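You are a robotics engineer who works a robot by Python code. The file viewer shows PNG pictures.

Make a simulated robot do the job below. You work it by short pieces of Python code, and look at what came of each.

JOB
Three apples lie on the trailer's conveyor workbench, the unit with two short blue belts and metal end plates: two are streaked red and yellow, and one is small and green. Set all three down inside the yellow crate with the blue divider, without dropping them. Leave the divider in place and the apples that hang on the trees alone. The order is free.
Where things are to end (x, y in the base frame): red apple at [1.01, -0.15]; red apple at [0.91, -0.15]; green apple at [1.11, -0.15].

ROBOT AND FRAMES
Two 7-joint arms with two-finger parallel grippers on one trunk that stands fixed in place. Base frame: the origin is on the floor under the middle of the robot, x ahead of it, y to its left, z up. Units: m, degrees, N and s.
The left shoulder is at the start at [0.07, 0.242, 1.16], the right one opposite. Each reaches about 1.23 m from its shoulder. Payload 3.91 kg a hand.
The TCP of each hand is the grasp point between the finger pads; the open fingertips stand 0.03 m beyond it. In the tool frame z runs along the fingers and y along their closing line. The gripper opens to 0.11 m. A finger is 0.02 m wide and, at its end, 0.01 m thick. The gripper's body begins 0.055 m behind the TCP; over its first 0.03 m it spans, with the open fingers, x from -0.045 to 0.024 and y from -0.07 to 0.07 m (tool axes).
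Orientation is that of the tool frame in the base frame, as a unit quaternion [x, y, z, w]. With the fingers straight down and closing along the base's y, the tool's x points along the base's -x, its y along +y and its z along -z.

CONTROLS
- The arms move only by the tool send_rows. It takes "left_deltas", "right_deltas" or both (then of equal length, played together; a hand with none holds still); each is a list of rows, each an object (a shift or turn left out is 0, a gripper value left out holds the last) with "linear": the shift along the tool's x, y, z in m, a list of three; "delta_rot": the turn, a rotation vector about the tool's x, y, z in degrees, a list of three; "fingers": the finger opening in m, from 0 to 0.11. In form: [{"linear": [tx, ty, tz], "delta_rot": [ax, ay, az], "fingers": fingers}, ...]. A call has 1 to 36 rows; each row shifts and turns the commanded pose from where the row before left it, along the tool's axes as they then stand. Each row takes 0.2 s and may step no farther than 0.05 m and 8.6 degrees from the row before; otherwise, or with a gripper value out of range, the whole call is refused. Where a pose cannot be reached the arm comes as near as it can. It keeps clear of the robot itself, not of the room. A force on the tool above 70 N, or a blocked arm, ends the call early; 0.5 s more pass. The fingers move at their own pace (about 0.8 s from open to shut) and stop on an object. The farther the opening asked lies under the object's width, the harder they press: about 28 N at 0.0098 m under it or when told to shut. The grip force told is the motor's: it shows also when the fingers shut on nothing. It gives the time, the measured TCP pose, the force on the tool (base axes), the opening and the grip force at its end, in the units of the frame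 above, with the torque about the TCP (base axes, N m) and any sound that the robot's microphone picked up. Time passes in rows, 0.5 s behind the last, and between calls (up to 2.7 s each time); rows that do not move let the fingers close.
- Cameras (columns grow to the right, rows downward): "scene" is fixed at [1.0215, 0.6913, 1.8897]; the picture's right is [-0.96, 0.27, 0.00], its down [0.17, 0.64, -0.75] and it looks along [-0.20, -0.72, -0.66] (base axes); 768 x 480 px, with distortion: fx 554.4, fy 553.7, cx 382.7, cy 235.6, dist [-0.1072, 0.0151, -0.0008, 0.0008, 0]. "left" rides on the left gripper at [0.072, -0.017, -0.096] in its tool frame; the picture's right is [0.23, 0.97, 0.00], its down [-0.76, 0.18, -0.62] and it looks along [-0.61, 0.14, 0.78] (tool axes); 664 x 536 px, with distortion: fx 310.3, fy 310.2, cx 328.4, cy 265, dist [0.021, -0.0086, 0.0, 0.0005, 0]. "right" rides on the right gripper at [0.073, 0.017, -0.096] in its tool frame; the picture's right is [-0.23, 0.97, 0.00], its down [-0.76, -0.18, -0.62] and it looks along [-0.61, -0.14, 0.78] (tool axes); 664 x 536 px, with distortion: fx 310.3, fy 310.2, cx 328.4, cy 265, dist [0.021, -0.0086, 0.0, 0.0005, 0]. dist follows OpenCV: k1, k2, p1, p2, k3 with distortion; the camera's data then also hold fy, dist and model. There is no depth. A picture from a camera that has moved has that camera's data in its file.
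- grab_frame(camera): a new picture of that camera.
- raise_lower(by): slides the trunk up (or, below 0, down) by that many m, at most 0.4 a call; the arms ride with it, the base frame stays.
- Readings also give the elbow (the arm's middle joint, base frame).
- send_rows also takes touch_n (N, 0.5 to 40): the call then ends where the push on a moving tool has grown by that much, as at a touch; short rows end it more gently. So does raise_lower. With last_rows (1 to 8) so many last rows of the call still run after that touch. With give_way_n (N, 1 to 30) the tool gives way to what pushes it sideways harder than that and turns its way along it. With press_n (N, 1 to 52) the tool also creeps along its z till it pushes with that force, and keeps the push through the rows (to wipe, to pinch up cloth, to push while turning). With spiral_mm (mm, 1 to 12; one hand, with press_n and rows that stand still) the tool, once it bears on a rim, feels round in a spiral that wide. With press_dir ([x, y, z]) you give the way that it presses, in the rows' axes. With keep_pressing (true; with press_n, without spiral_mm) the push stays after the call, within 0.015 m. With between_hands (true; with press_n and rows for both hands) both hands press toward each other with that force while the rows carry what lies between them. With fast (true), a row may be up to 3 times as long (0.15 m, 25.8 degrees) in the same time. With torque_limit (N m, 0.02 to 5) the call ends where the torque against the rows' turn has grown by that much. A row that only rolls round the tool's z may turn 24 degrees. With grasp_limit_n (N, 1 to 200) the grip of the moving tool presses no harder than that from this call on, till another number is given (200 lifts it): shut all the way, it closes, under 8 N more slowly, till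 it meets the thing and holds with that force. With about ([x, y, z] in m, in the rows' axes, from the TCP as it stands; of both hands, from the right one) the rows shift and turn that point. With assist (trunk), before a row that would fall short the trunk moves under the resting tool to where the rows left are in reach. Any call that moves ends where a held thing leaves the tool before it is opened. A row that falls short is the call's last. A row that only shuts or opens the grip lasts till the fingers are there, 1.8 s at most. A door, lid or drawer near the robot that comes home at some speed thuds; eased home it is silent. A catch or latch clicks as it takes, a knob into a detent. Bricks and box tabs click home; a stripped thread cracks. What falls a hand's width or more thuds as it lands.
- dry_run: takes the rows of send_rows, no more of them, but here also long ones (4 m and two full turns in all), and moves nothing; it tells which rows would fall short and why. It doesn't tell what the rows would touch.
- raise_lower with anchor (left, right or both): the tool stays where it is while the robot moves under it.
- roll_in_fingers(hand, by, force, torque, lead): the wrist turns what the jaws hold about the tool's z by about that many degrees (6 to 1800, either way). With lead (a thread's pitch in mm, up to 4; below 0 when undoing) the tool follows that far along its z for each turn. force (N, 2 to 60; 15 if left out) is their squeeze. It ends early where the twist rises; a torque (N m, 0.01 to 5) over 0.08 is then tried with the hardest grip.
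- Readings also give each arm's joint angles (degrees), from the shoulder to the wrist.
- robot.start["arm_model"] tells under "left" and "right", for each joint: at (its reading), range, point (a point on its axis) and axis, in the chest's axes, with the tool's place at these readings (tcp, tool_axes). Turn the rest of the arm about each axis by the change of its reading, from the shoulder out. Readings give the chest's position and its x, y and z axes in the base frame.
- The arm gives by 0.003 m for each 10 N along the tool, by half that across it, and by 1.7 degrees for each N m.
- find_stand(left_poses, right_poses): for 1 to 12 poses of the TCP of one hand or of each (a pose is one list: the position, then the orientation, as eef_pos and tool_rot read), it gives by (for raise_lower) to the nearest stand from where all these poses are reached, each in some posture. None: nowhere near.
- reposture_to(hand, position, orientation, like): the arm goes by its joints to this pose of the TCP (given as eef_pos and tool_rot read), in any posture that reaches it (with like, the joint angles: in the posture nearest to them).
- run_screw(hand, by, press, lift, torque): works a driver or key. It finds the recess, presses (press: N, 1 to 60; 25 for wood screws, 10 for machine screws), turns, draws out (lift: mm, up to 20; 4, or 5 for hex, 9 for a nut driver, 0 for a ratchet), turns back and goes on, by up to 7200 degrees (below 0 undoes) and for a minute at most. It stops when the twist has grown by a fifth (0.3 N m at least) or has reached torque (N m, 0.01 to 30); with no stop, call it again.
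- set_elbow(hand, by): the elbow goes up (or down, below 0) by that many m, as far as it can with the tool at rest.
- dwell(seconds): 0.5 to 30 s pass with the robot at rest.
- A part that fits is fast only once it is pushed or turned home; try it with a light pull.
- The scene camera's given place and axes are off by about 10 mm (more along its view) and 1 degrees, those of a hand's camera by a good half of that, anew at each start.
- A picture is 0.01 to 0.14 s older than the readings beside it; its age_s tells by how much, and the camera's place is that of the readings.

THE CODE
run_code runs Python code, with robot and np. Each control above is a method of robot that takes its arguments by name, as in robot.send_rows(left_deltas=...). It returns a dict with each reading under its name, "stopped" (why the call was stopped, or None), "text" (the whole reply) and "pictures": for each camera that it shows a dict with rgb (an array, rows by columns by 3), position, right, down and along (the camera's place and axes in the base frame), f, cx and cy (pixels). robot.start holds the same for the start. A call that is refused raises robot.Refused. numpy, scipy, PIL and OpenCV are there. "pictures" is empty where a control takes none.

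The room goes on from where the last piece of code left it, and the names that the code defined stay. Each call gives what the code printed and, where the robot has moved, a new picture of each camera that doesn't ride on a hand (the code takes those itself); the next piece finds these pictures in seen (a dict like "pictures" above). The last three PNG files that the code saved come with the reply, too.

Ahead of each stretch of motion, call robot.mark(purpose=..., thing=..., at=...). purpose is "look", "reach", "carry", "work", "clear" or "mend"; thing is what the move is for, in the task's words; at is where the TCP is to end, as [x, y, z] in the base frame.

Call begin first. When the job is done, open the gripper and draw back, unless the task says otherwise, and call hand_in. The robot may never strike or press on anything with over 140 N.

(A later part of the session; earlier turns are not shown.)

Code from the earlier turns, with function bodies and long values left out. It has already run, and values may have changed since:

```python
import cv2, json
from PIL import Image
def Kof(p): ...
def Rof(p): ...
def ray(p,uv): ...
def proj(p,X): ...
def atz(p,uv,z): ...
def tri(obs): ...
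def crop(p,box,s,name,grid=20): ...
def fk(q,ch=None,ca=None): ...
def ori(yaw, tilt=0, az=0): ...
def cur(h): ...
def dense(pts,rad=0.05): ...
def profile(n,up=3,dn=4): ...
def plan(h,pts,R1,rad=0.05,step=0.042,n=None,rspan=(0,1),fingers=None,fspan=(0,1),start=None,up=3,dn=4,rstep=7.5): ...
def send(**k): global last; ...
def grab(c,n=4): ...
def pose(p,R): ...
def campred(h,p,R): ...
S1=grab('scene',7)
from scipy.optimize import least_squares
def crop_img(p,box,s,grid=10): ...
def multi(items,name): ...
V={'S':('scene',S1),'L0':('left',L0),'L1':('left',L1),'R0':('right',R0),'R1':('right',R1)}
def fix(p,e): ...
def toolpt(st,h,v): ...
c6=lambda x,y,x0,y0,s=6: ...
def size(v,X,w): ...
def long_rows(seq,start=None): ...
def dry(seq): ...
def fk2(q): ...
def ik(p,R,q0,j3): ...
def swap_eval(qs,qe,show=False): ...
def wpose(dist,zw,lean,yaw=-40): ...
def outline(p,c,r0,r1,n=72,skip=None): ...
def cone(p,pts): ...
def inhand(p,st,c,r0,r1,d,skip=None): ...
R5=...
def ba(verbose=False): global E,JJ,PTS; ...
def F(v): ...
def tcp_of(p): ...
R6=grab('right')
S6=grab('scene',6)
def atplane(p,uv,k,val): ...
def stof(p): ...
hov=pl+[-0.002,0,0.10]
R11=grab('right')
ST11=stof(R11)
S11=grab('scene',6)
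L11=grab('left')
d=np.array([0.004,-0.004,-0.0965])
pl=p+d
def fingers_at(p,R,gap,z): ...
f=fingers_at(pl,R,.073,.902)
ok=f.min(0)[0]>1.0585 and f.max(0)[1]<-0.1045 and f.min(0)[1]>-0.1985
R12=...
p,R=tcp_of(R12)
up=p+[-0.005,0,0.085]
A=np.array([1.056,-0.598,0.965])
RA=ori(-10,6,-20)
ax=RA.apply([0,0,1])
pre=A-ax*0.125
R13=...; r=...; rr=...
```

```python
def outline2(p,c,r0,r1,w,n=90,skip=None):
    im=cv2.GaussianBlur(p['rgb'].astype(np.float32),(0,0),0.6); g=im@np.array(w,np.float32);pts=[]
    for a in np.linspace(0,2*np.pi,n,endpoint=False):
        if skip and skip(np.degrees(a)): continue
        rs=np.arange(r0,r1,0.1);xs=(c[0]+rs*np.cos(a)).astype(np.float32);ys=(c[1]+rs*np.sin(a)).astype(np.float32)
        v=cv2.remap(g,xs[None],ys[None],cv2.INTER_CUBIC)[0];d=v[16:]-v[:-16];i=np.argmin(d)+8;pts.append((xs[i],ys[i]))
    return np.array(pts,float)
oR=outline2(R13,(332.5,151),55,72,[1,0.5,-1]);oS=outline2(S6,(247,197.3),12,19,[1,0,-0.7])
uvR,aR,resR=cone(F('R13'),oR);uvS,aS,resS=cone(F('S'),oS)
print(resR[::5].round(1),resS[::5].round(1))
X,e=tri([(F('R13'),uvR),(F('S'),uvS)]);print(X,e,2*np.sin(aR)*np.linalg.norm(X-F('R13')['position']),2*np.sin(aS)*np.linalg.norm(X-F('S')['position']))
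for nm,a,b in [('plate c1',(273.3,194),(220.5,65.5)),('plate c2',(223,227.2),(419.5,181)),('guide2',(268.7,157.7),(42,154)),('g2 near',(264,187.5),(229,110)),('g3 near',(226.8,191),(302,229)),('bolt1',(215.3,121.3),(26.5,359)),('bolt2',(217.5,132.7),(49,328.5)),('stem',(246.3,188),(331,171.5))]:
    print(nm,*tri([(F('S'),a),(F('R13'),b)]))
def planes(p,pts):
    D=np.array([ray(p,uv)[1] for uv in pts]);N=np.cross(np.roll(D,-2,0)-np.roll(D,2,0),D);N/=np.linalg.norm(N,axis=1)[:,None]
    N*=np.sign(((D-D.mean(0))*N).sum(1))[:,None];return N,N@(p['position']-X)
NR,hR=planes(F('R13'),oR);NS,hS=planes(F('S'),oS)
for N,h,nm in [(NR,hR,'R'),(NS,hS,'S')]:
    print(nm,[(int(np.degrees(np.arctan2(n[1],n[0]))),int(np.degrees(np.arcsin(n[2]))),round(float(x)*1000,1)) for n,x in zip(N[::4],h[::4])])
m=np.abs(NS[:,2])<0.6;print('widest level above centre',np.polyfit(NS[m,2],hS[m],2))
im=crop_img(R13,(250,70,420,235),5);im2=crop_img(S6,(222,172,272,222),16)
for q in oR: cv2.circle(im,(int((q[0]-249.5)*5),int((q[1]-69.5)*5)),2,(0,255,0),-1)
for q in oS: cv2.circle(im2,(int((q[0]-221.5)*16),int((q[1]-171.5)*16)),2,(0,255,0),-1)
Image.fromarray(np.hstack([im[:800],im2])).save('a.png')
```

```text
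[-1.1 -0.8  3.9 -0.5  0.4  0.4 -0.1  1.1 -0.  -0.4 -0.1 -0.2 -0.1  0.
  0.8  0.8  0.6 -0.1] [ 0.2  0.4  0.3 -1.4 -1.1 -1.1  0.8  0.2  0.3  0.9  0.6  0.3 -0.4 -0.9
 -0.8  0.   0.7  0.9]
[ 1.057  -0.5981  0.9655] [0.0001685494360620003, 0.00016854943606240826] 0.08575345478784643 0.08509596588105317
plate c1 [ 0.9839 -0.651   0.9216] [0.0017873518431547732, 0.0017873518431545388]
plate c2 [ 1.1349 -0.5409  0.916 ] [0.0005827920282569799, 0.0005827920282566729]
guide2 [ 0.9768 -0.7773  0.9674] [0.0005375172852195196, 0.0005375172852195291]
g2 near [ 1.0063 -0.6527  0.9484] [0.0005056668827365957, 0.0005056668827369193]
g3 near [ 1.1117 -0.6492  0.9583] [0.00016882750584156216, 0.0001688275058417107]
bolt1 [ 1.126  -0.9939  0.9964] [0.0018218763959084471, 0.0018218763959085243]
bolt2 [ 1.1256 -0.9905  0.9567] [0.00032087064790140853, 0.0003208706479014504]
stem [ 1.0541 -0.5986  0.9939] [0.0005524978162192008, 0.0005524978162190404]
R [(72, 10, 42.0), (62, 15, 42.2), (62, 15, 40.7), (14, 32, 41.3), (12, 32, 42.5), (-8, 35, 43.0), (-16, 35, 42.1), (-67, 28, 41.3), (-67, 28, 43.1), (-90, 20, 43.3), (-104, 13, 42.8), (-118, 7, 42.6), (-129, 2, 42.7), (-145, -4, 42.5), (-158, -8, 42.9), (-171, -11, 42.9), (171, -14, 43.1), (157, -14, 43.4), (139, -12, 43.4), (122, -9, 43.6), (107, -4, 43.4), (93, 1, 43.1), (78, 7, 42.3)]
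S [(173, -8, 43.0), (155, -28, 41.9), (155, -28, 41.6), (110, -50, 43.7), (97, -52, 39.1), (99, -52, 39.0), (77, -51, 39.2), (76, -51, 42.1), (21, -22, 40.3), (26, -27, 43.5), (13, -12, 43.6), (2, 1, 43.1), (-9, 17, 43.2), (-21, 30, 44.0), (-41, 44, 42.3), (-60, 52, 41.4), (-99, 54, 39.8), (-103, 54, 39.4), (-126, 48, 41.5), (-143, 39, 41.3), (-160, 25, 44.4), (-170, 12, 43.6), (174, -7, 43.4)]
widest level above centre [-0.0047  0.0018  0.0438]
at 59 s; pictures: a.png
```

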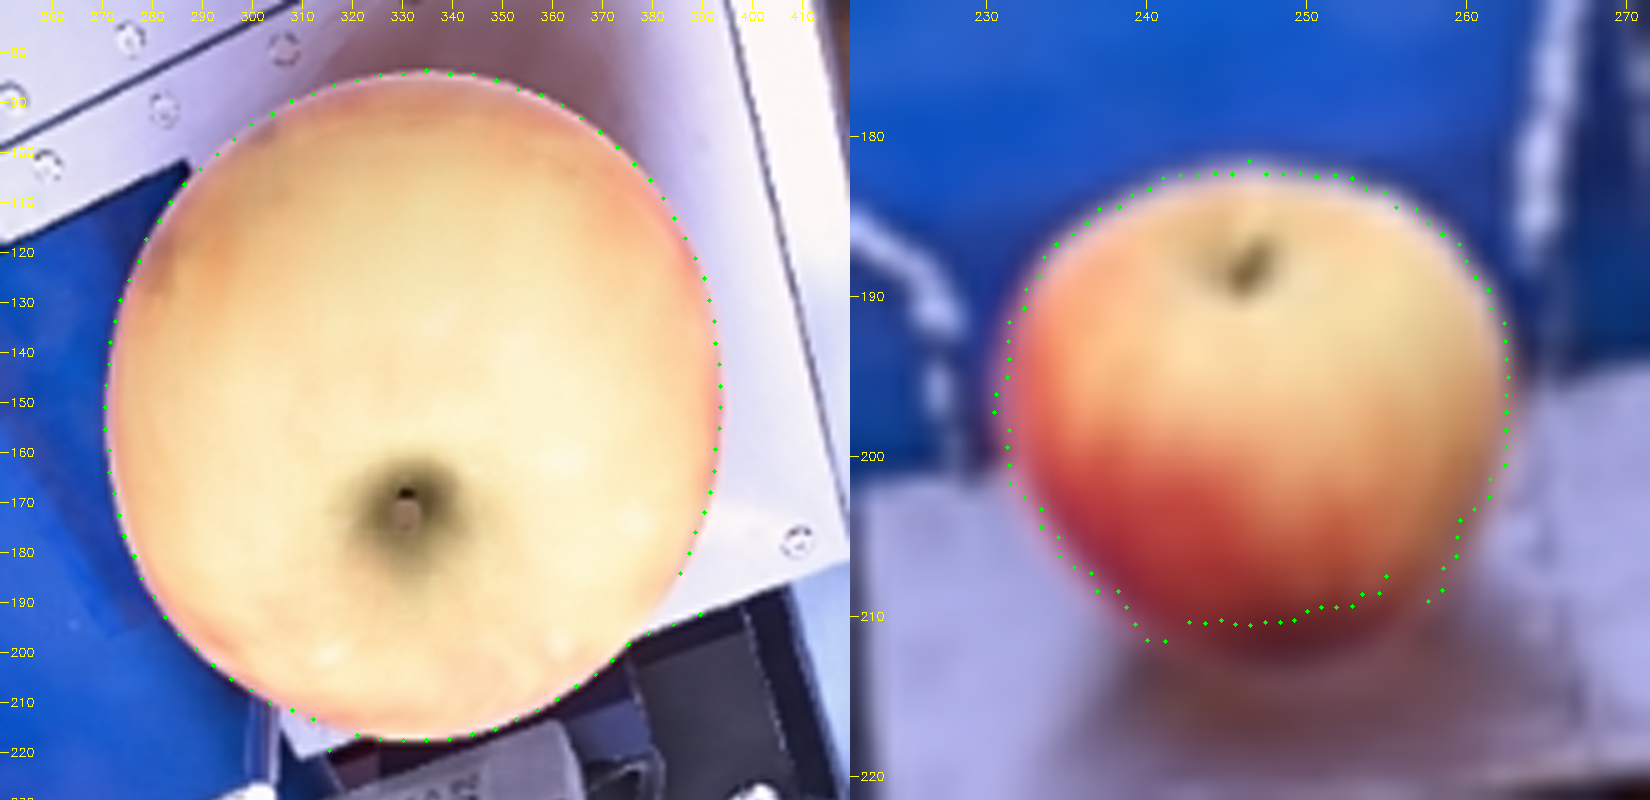

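```python
p,R=tcp_of(R13);RA=ori(-12,5,-14);ax=RA.apply([0,0,1])
Aw=np.array([1.0565,-0.598,0.967]);gr=Aw-ax*0.024
rr=plan('right',[gr],RA,start=(p,R),step=0.026,up=2,dn=4)
t=robot.dry_run(right_deltas=rr)['text'];print(t)
if t.startswith('every'):
    r=send(right_deltas=rr+[{'fingers':0.0}],grasp_limit_n=22)
    R14=grab('right');ST14=stof(R14);S14=grab('scene',6);print(ST14,gr);V['R14']=('right',R14)
    multi([(R14,(0,0,664,536),1.5,40),(S14,(205,130,295,240),7)],'a.png')
    o14=outline2(R14,(335,230),85,110,[1,0.5,-1]);uv,al,res=cone(F('R14'),o14);o,dd=ray(F('R14'),uv);t,R=tcp_of(R14);print(uv,al,R.inv().apply(o+dd*.0425/np.sin(al)-t))
```

```text
every row is in reach
stopped None {'time': 63.2, 'right_eef_pos': [1.0531, -0.5958, 0.9905], 'right_tool_rot': [0.105, 0.993, -0.008, 0.043], 'right_force': [0.1, 0.2, -0.8], 'right_ft_torque': [0.02, 0.02, 0.02], 'right_finger_gap': 0.0862, 'right_gripper_force': 21.3, 'right_joint angles': [98.5, 35.4, -112.3, 34.1, 107.1, -80.7, 9.0], 'right_elbow': [0.5266, -0.528, 1.2162], 'chest position': [0.0135, -0.001, 1.1588]}
{'right_eef_pos': [1.0529149631206776, -0.5970015119576582, 0.9924153002486287], 'right_tool_rot': [0.105180109476142, 0.9935010673271649, -0.007704873701359694, 0.04281832214855064]} [ 1.0545 -0.5975  0.9909]
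(np.float64(335.4489556292099), np.float64(233.38829819075858)) 0.29742816041793463 [-0.0013  0.0002  0.0276]
at 63 s; pictures: scene, a.png
```

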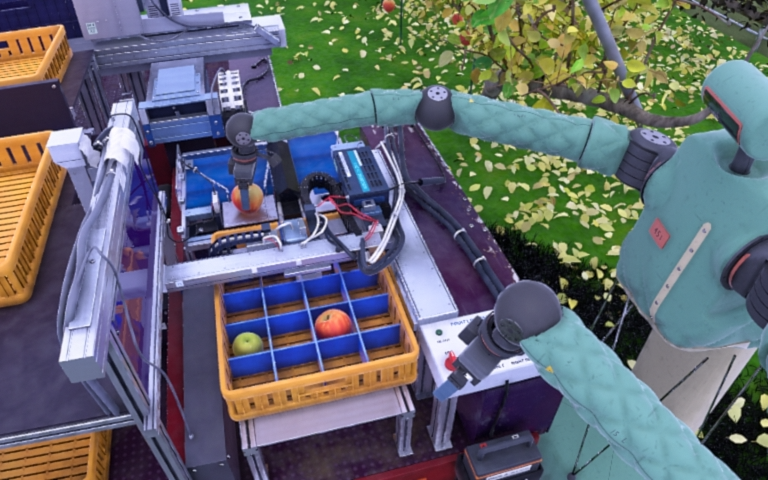

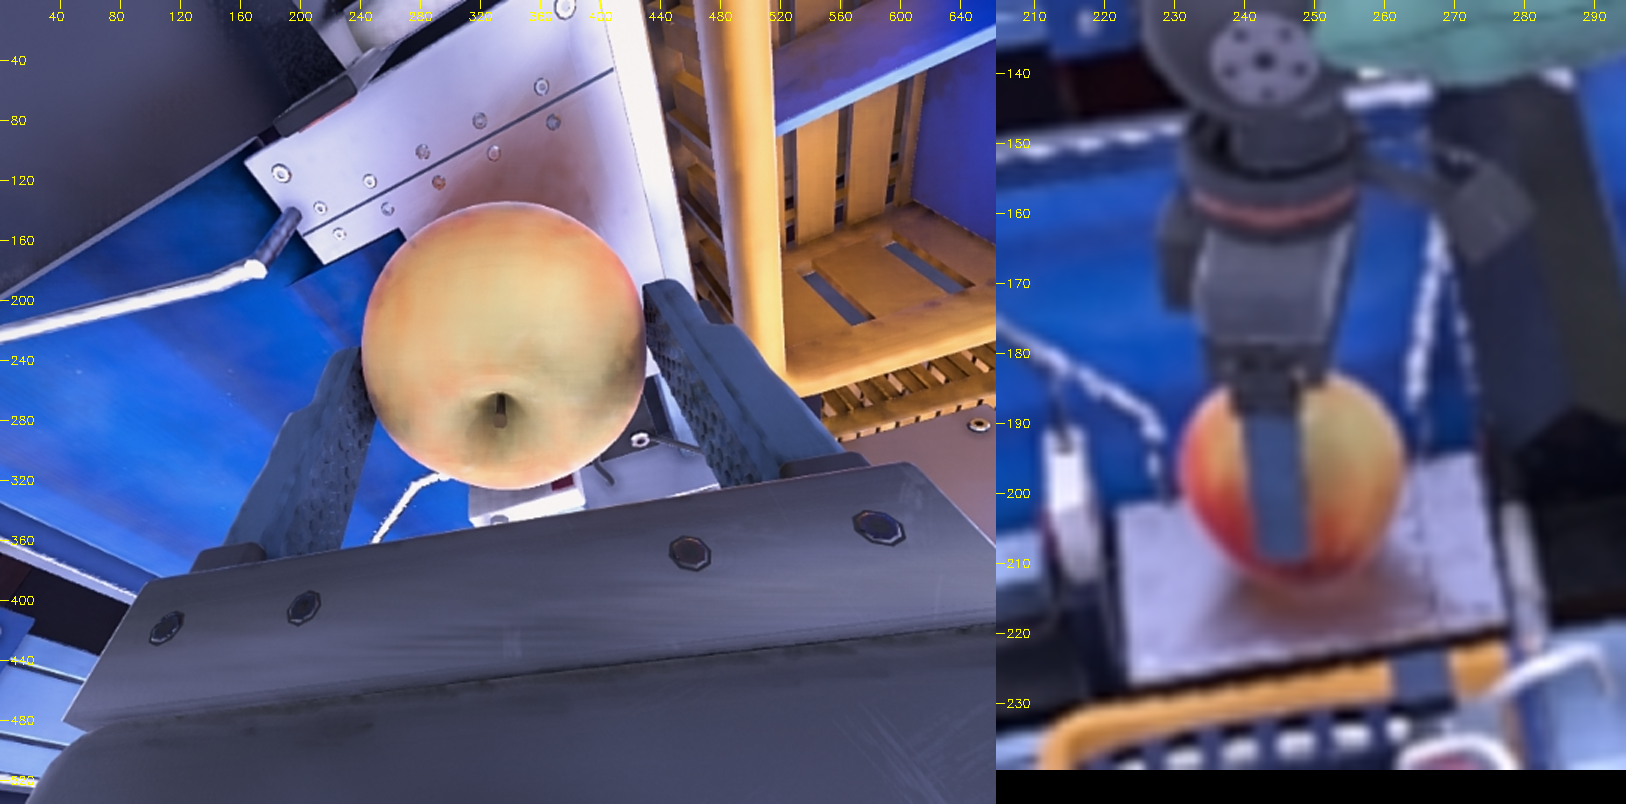

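```python
print([tri([(F('R13'),a),(F('R14'),b)])[0] for a,b in [((236.5,72),(187,115)),((259,103),(226,156)),((358.5,53.5),(368.5,81)),((353.5,37),(360.5,57.5))]])
p,R=tcp_of(R14)
robot.mark(purpose='carry',thing='red apple',at=[1.006,-0.151,0.903])
r=send(right_deltas=plan('right',[p+[-0.002,0,0.02]],R,start=(p,R),n=3,up=3,dn=0.5))
R15=grab('right');V['R15']=('right',R15)
a=cv2.cvtColor(R14['rgb'],cv2.COLOR_RGB2GRAY).astype(np.float32);b=cv2.cvtColor(R15['rgb'],cv2.COLOR_RGB2GRAY).astype(np.float32)
def stemshift(p):
    b=cv2.cvtColor(p['rgb'],cv2.COLOR_RGB2GRAY).astype(np.float32)
    m=cv2.matchTemplate(cv2.resize(b[230:320,290:380],None,fx=4,fy=4),cv2.resize(a[250:300,310:360],None,fx=4,fy=4),cv2.TM_CCOEFF_NORMED);_,v,_,l=cv2.minMaxLoc(m);return np.array(l)/4-20,v
print(stemshift(R15))
multi([(R14,(200,110,480,360),3,40),(R15,(200,110,480,360),3,40)],'a.png')
```

```text
[array([ 0.9924, -0.6423,  0.9252]), array([ 1.016 , -0.639 ,  0.9241]), array([ 1.0188, -0.5608,  0.9124]), array([ 1.0089, -0.5608,  0.9099])]
stopped None {'time': 64.4, 'right_eef_pos': [1.0514, -0.5959, 1.0127], 'right_tool_rot': [0.104, 0.994, -0.008, 0.043], 'right_force': [0.3, 0.6, -1.9], 'right_ft_torque': [0.03, -0.01, -0.01], 'right_finger_gap': 0.0862, 'right_gripper_force': 21.8, 'right_joint angles': [99.7, 35.5, -111.7, 34.2, 106.5, -82.1, 9.0], 'right_elbow': [0.5253, -0.5254, 1.221], 'chest position': [0.0133, -0.0004, 1.1594]}
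(array([0., 0.]), 0.997394323348999)
at 64 s; pictures: scene, a.png
```

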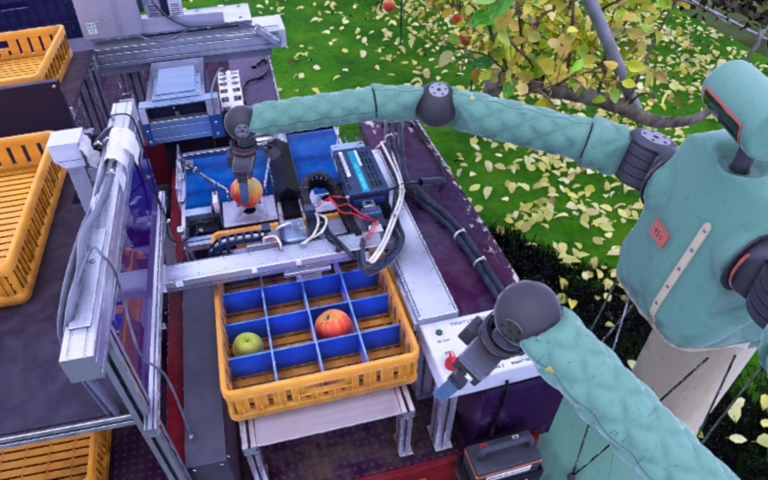

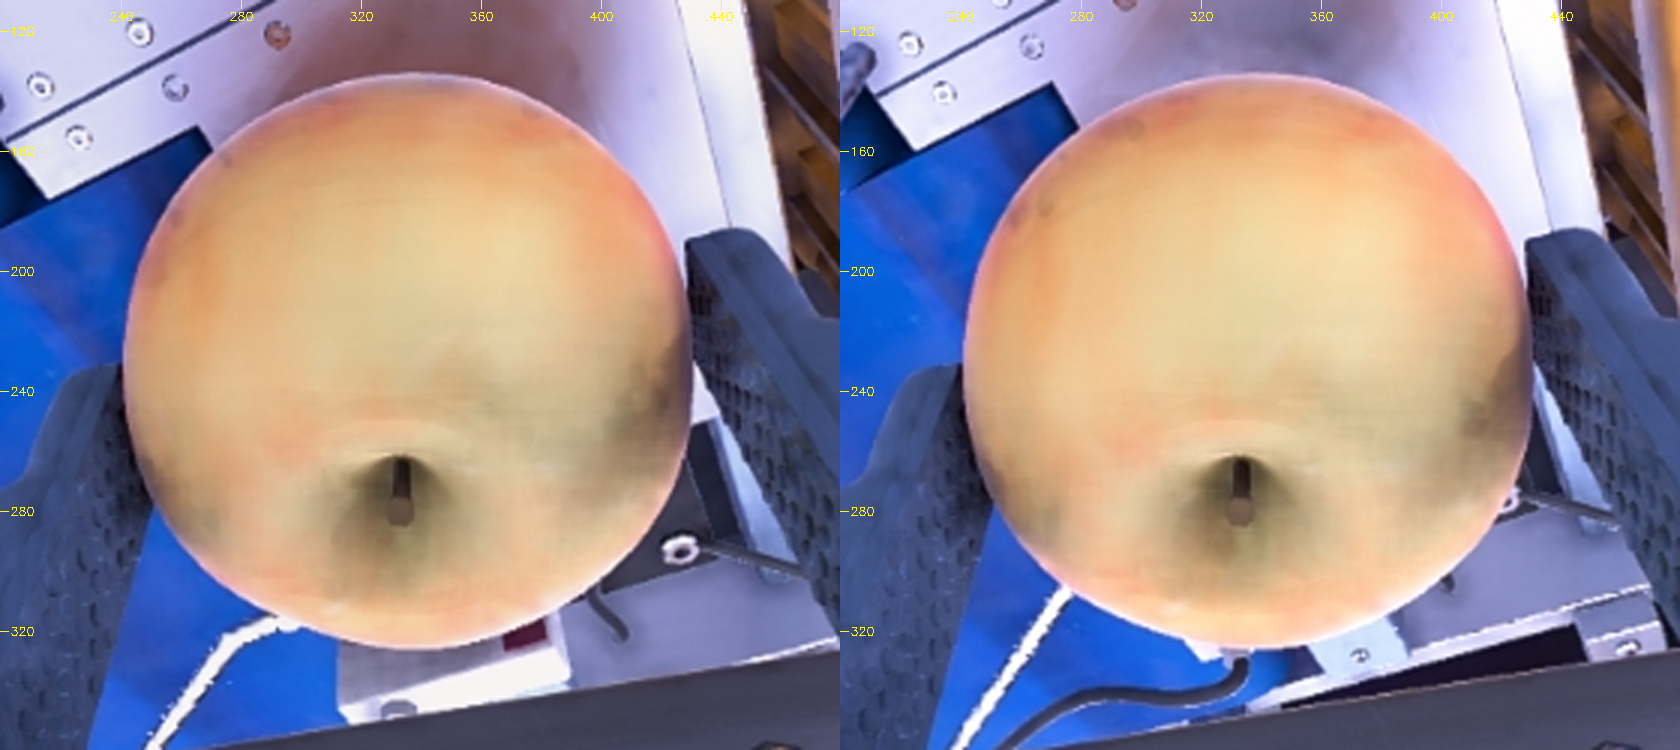

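```python
print('carriage cable',tri([(F('S'),(271,236)),(F('L1'),(231,336))]))
c2=np.mean([PTS[k] for k in ['B1','C1','B2','C2']],0);print(c2)
hov=np.array([c2[0]-0.0005,c2[1]+0.0005,0.995]);p,R=tcp_of(R15)
rr=plan('right',[[1.03,-0.588,1.165],[hov[0],hov[1],1.165],hov],ori(-45),start=(p,R),rad=0.12,step=0.04,up=3,dn=5)
t=robot.dry_run(right_deltas=rr)['text'];print(len(rr),t)
if t.startswith('every'):
    r=send(right_deltas=rr)
    R16=grab('right');ST16=stof(R16);S16=grab('scene',6);L16=grab('left');print(ST16,stemshift(R16));V['R16']=('right',R16)
    for k in ['B1','C1','end1','B2','C2','A2']: print(k,proj(F('R16'),PTS[k]))
    crop(R16,(0,0,664,536),2,'a.png',40)
    it=[]
    for k in ['B1','C1','B2','A2']:
        u,v=proj(F('R16'),PTS[k])[0].round().astype(int);it.append((R16,(u-20,v-20,u+20,v+20),10))
    multi(it,'b.png')
```

```text
carriage cable (array([ 1.012 , -0.3285,  1.0356]), [0.0014126488331645008, 0.001412648833164162])
[ 1.0058 -0.1516  0.9015]
21 every row is in reach
stopped None {'time': 69.6, 'right_eef_pos': [1.0067, -0.1523, 0.9926], 'right_tool_rot': [0.382, 0.924, 0.0, 0.0], 'right_force': [0.3, 0.4, -3.7], 'right_ft_torque': [0.0, 0.03, -0.04], 'right_finger_gap': 0.0862, 'right_gripper_force': 22.5, 'right_joint angles': [104.4, 21.9, -115.0, 62.6, 110.8, -78.8, 80.8], 'right_elbow': [0.5693, -0.4134, 1.2734], 'chest position': [0.014, 0.0017, 1.1601]}
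{'right_eef_pos': [1.0051150979921992, -0.15082178261741253, 0.9942576001778631], 'right_tool_rot': [0.38294682645290445, 0.9237699516998359, 0.0006253093613186044, 0.0006429885959293168]} (array([0.25, 0.25]), 0.9745540618896484)
B1 [[298.9826  39.5346]]
C1 [[447.6636 148.9632]]
end1 [[548.9701 222.2016]]
B2 [[227.3213 200.9355]]
C2 [[352.2713 261.5003]]
A2 [[ 49.6171 112.4776]]
at 70 s; pictures: scene, a.png, b.png
```

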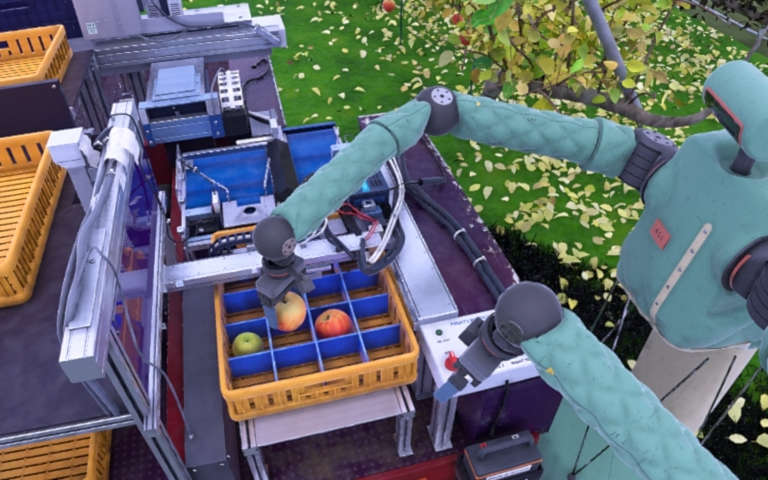

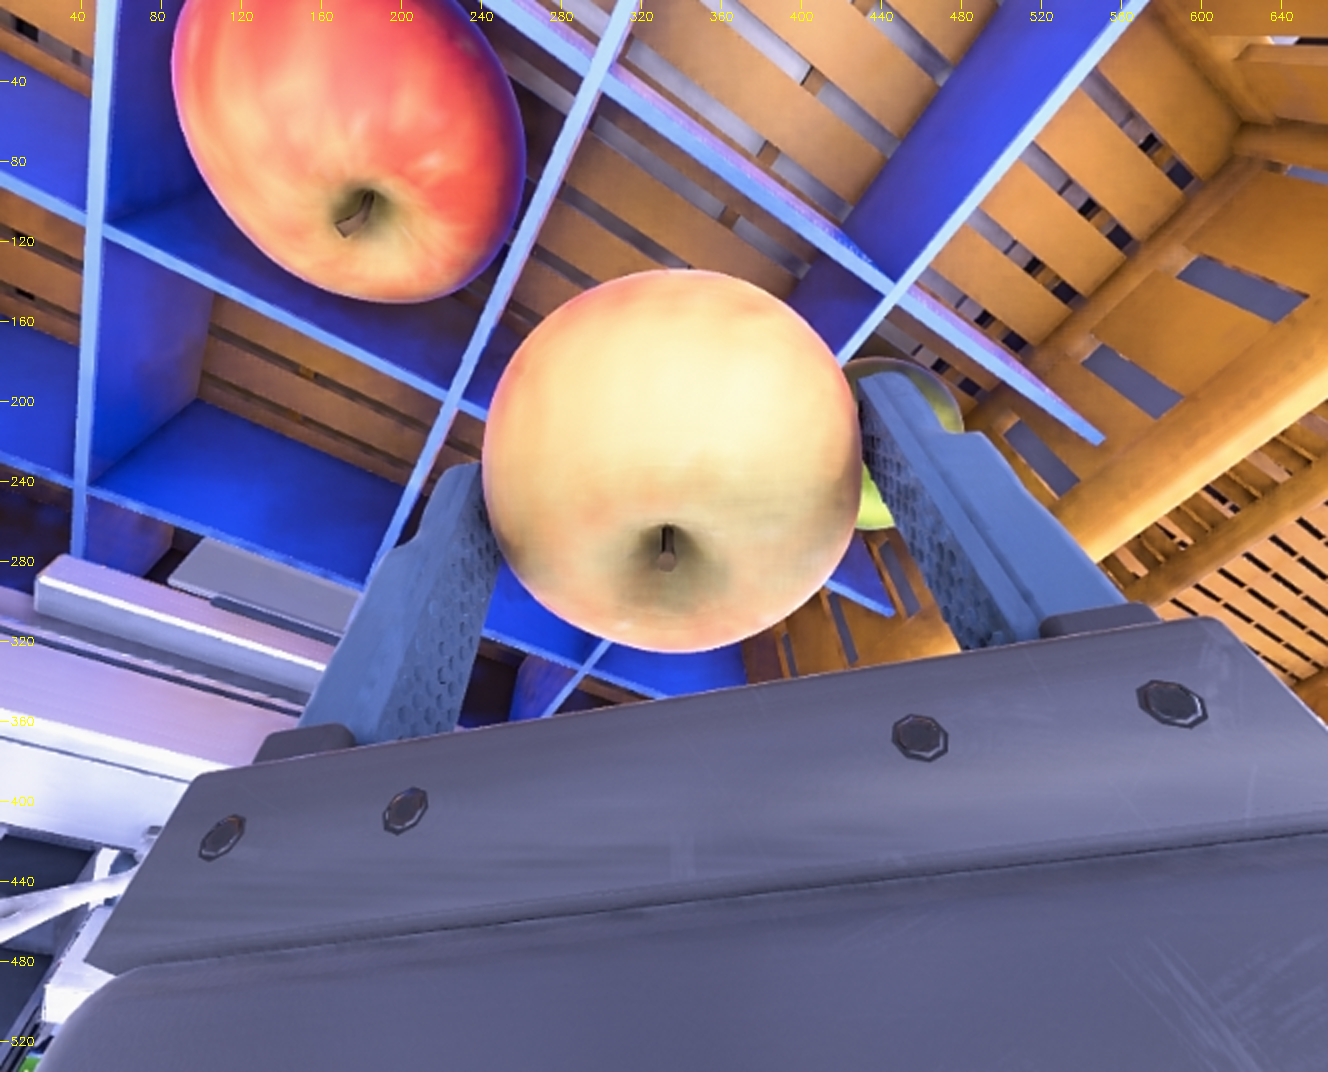

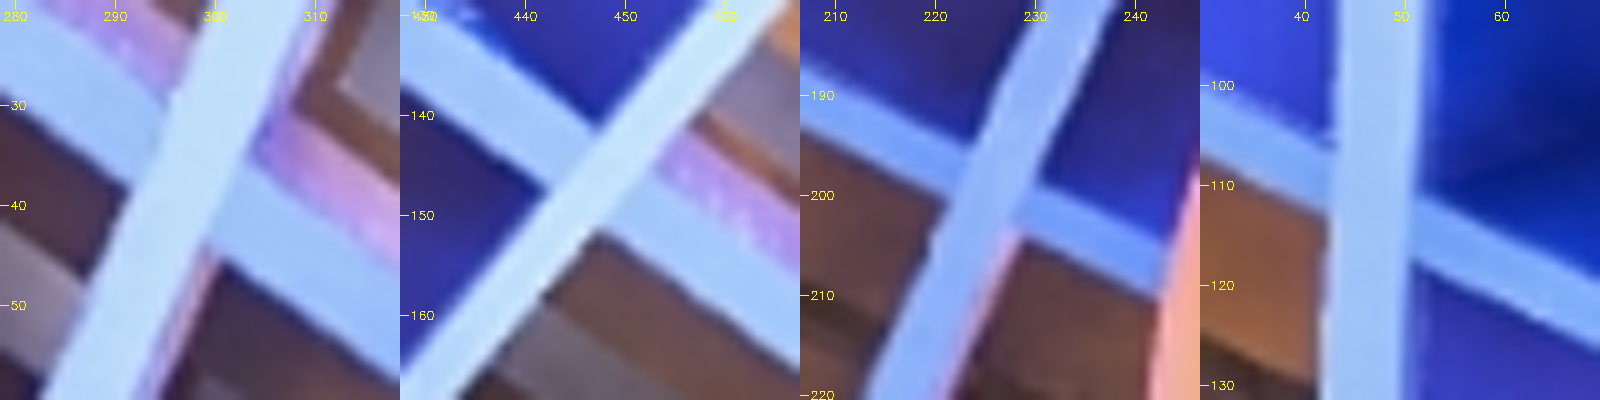

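```python
def celloff(pic,uvs):
    C=fix(pic,E[2]);M=np.array([[-.05,.05,0],[.05,.05,0],[-.05,-.05,0]])*0.997
    s=least_squares(lambda x:(proj(C,M+x)-np.array(uvs)).ravel(),tcp_of(pic)[0]-[0,0,.09],x_scale=.01)
    return s.x-tcp_of(pic)[0],s.fun.round(1)
print(celloff(R5,[(295,40),(444.3,148.5),(223.8,200.2)]))
print(celloff(R6,[(282,54.5),(528,228.5),(173,297)]))
off,_=celloff(R16,[(297.3,36.7),(447.4,146.3),(225.6,199.4)]);print(off,_)
d=np.array([off[0]-0.0004,off[1]+0.0002,0])
if np.linalg.norm(d)<0.004:
    p,R=tcp_of(R16)
    rr=plan('right',[p+d+[0,0,-0.025],p+d+[0,0,-0.098]],R,start=(p,R),rad=0.01,step=0.008,up=1,dn=6)
    r=send(right_deltas=rr,touch_n=4)
    R17=grab('right');ST17=stof(R17);L17=grab('left');print(ST17,stemshift(R17))
    multi([(R17,(100,0,600,400),2,40),(L17,(230,200,350,320),5)],'a.png')
```

```text
(array([-0.0007, -0.0016, -0.0927]), array([ 0. , -0.2, -0.2,  0.1,  0.2,  0.2]))
(array([ 0.0002,  0.0012, -0.0013]), array([-2.3,  0.2,  1.3,  0.5,  2.3, -0.9]))
[-0.0007  0.0002 -0.092 ] [ 0.2 -0.2 -0.1  0.6 -0.2 -0.5]
stopped stopped in row 14 (right hand): the force on the tool changed by as much as was asked; the commanded pose now lies on the row's line, as far along as the tool got {'time': 73.8, 'right_eef_pos': [1.0076, -0.1509, 0.907], 'right_tool_rot': [0.384, 0.923, -0.001, 0.0], 'right_force': [-0.1, -0.2, -1.7], 'right_ft_torque': [-0.02, -0.03, -0.01], 'right_finger_gap': 0.0862, 'right_gripper_force': 22.0, 'right_joint angles': [99.3, 21.6, -115.5, 62.1, 108.1, -74.6, 81.3], 'right_elbow': [0.5809, -0.4102, 1.229], 'chest position': [0.0136, 0.0017, 1.1589]}
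{'right_eef_pos': [1.0059266587393503, -0.15057679994908202, 0.908424276756364], 'right_tool_rot': [0.38373423655859457, 0.9234430886777705, 0.00024093960294011002, 0.0009163046215921592]} (array([ 0.5, -0.5]), 0.9542694687843323)
at 74 s; pictures: scene, a.png
```

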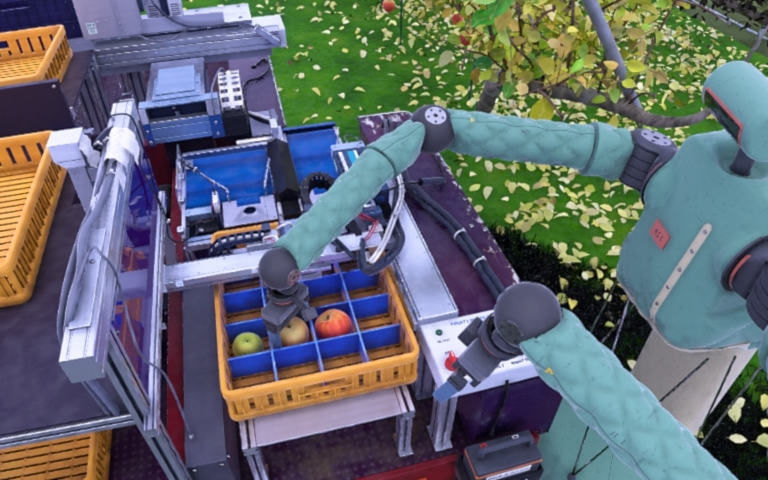

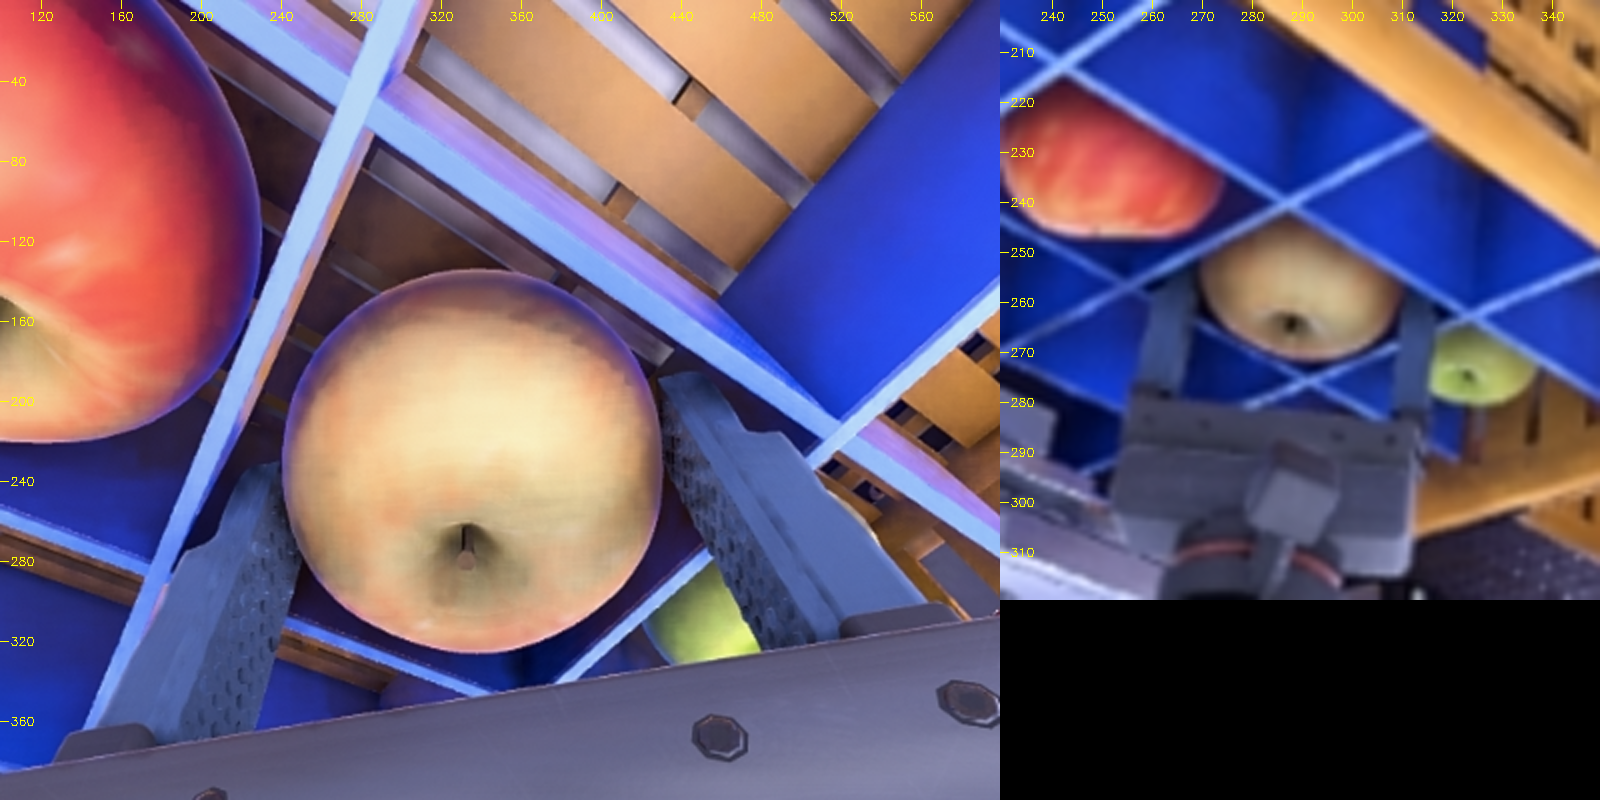

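```python
p,R=tcp_of(R17);end=np.array([0.95,-0.15,1.13])
robot.mark(purpose='clear',thing='red apple',at=end.tolist())
rr=plan('right',[p+[0,0,0.14],end],R,start=(p,R),rad=0.07,step=0.035,up=6,dn=3)
z=p[2]
for x in rr:
    if z>0.965: x['fingers']=0.11
    z+=R.apply(x['linear'])[2]
r=send(right_deltas=[{'fingers':0.0905}]+rr)
print([l for l in r['text'].split('\n') if 'sound' in l])
R18=grab('right');S18=grab('scene',7);L18=grab('left');V['R18']=('right',R18);V['L18']=('left',L18)
crop(R18,(0,0,664,536),2,'a.png',40);multi([(S1,(200,250,430,430),3,20),(S18,(200,250,430,430),3,20)],'b.png')
```

```text
stopped None {'time': 77.1, 'right_eef_pos': [0.9495, -0.1489, 1.1286], 'right_tool_rot': [0.382, 0.924, -0.001, 0.0], 'right_force': [-0.1, 1.2, -0.1], 'right_ft_torque': [0.06, -0.01, 0.0], 'right_finger_gap': 0.1098, 'right_gripper_force': 0.1, 'right_joint angles': [113.1, 26.3, -111.6, 71.6, 112.6, -86.3, 85.8], 'right_elbow': [0.5348, -0.4511, 1.3422], 'chest position': [0.0126, 0.0017, 1.1594]}
[]
at 77 s; pictures: scene, a.png, b.png
```

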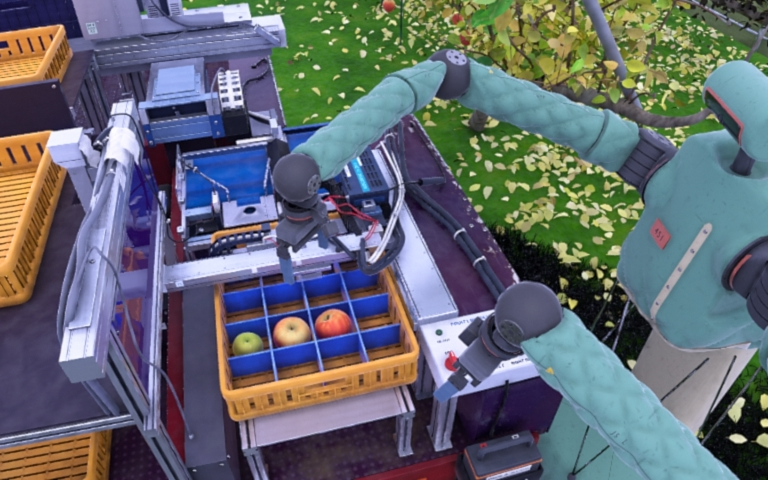

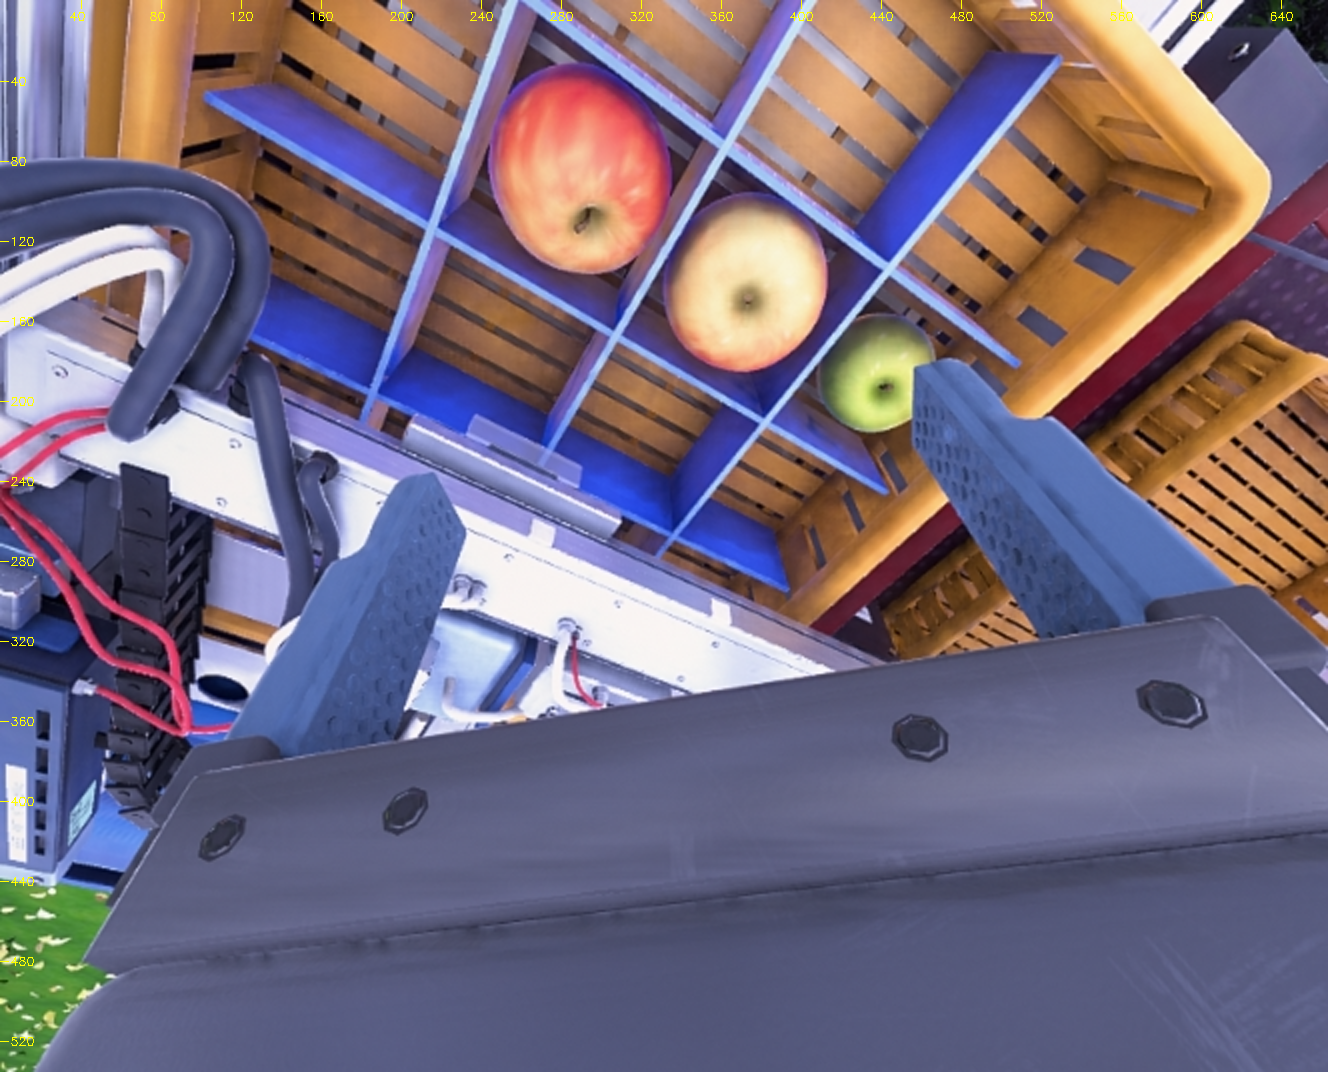

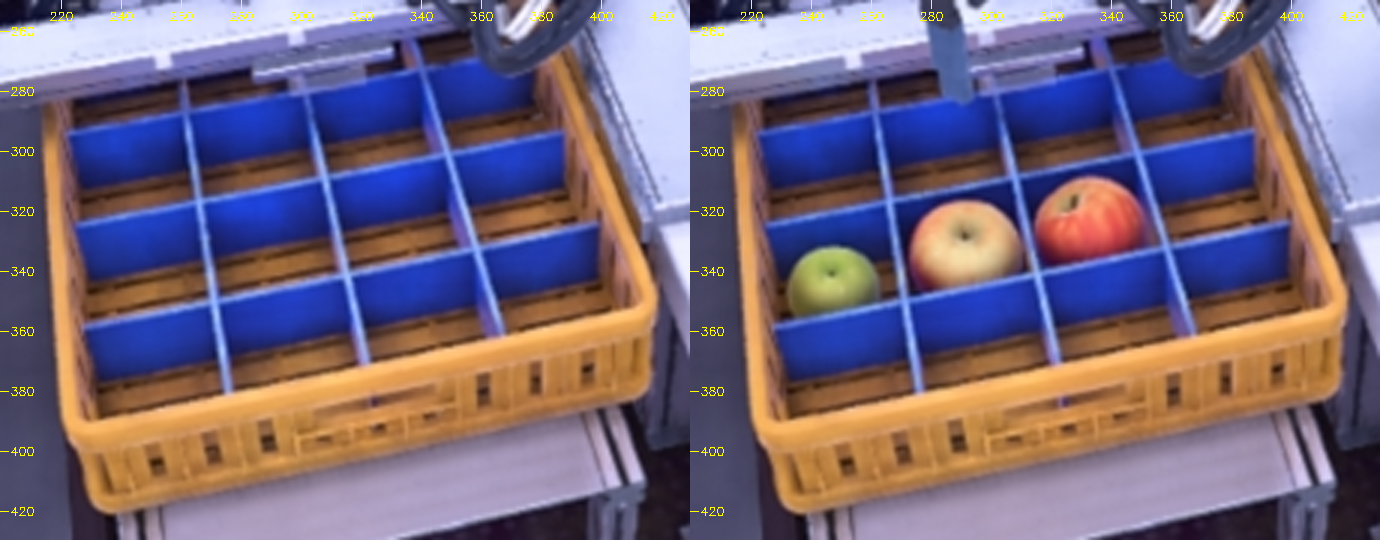

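```python
for nm,a,b in [('red (belt)',(290.5,86),(332.7,326)),('red (plate)',(372.5,142),(291.3,334.5)),('green',(437.5,186),(246.8,346.5))]:
    print(nm,*tri([(F('R18'),a),(F('S'),b)]))
for k,uv in [('B1',(361,71)),('C1',(443,135)),('B2',(308,168)),('A2',(216.5,113))]: print(k,atz(F('R18'),uv,.902)-PTS[k])
```

```text
red (belt) [ 0.906  -0.149   0.8834] [0.0002538702834542574, 0.0002538702834543244]
red (plate) [ 1.0046 -0.1502  0.8808] [0.00017593202272844644, 0.0001759320227286391]
green [ 1.1104 -0.1545  0.8632] [0.0006156423586063821, 0.0006156423586060254]
B1 [-0.0025 -0.0014 -0.0001]
C1 [-0.0017 -0.0029  0.0004]
B2 [ 0.     -0.0013  0.0007]
A2 [ 0.0004 -0.0013 -0.0001]
at 77 s; pictures: none, as the robot has not moved
```

Request:
hand_in()

```text
Handed in.
```

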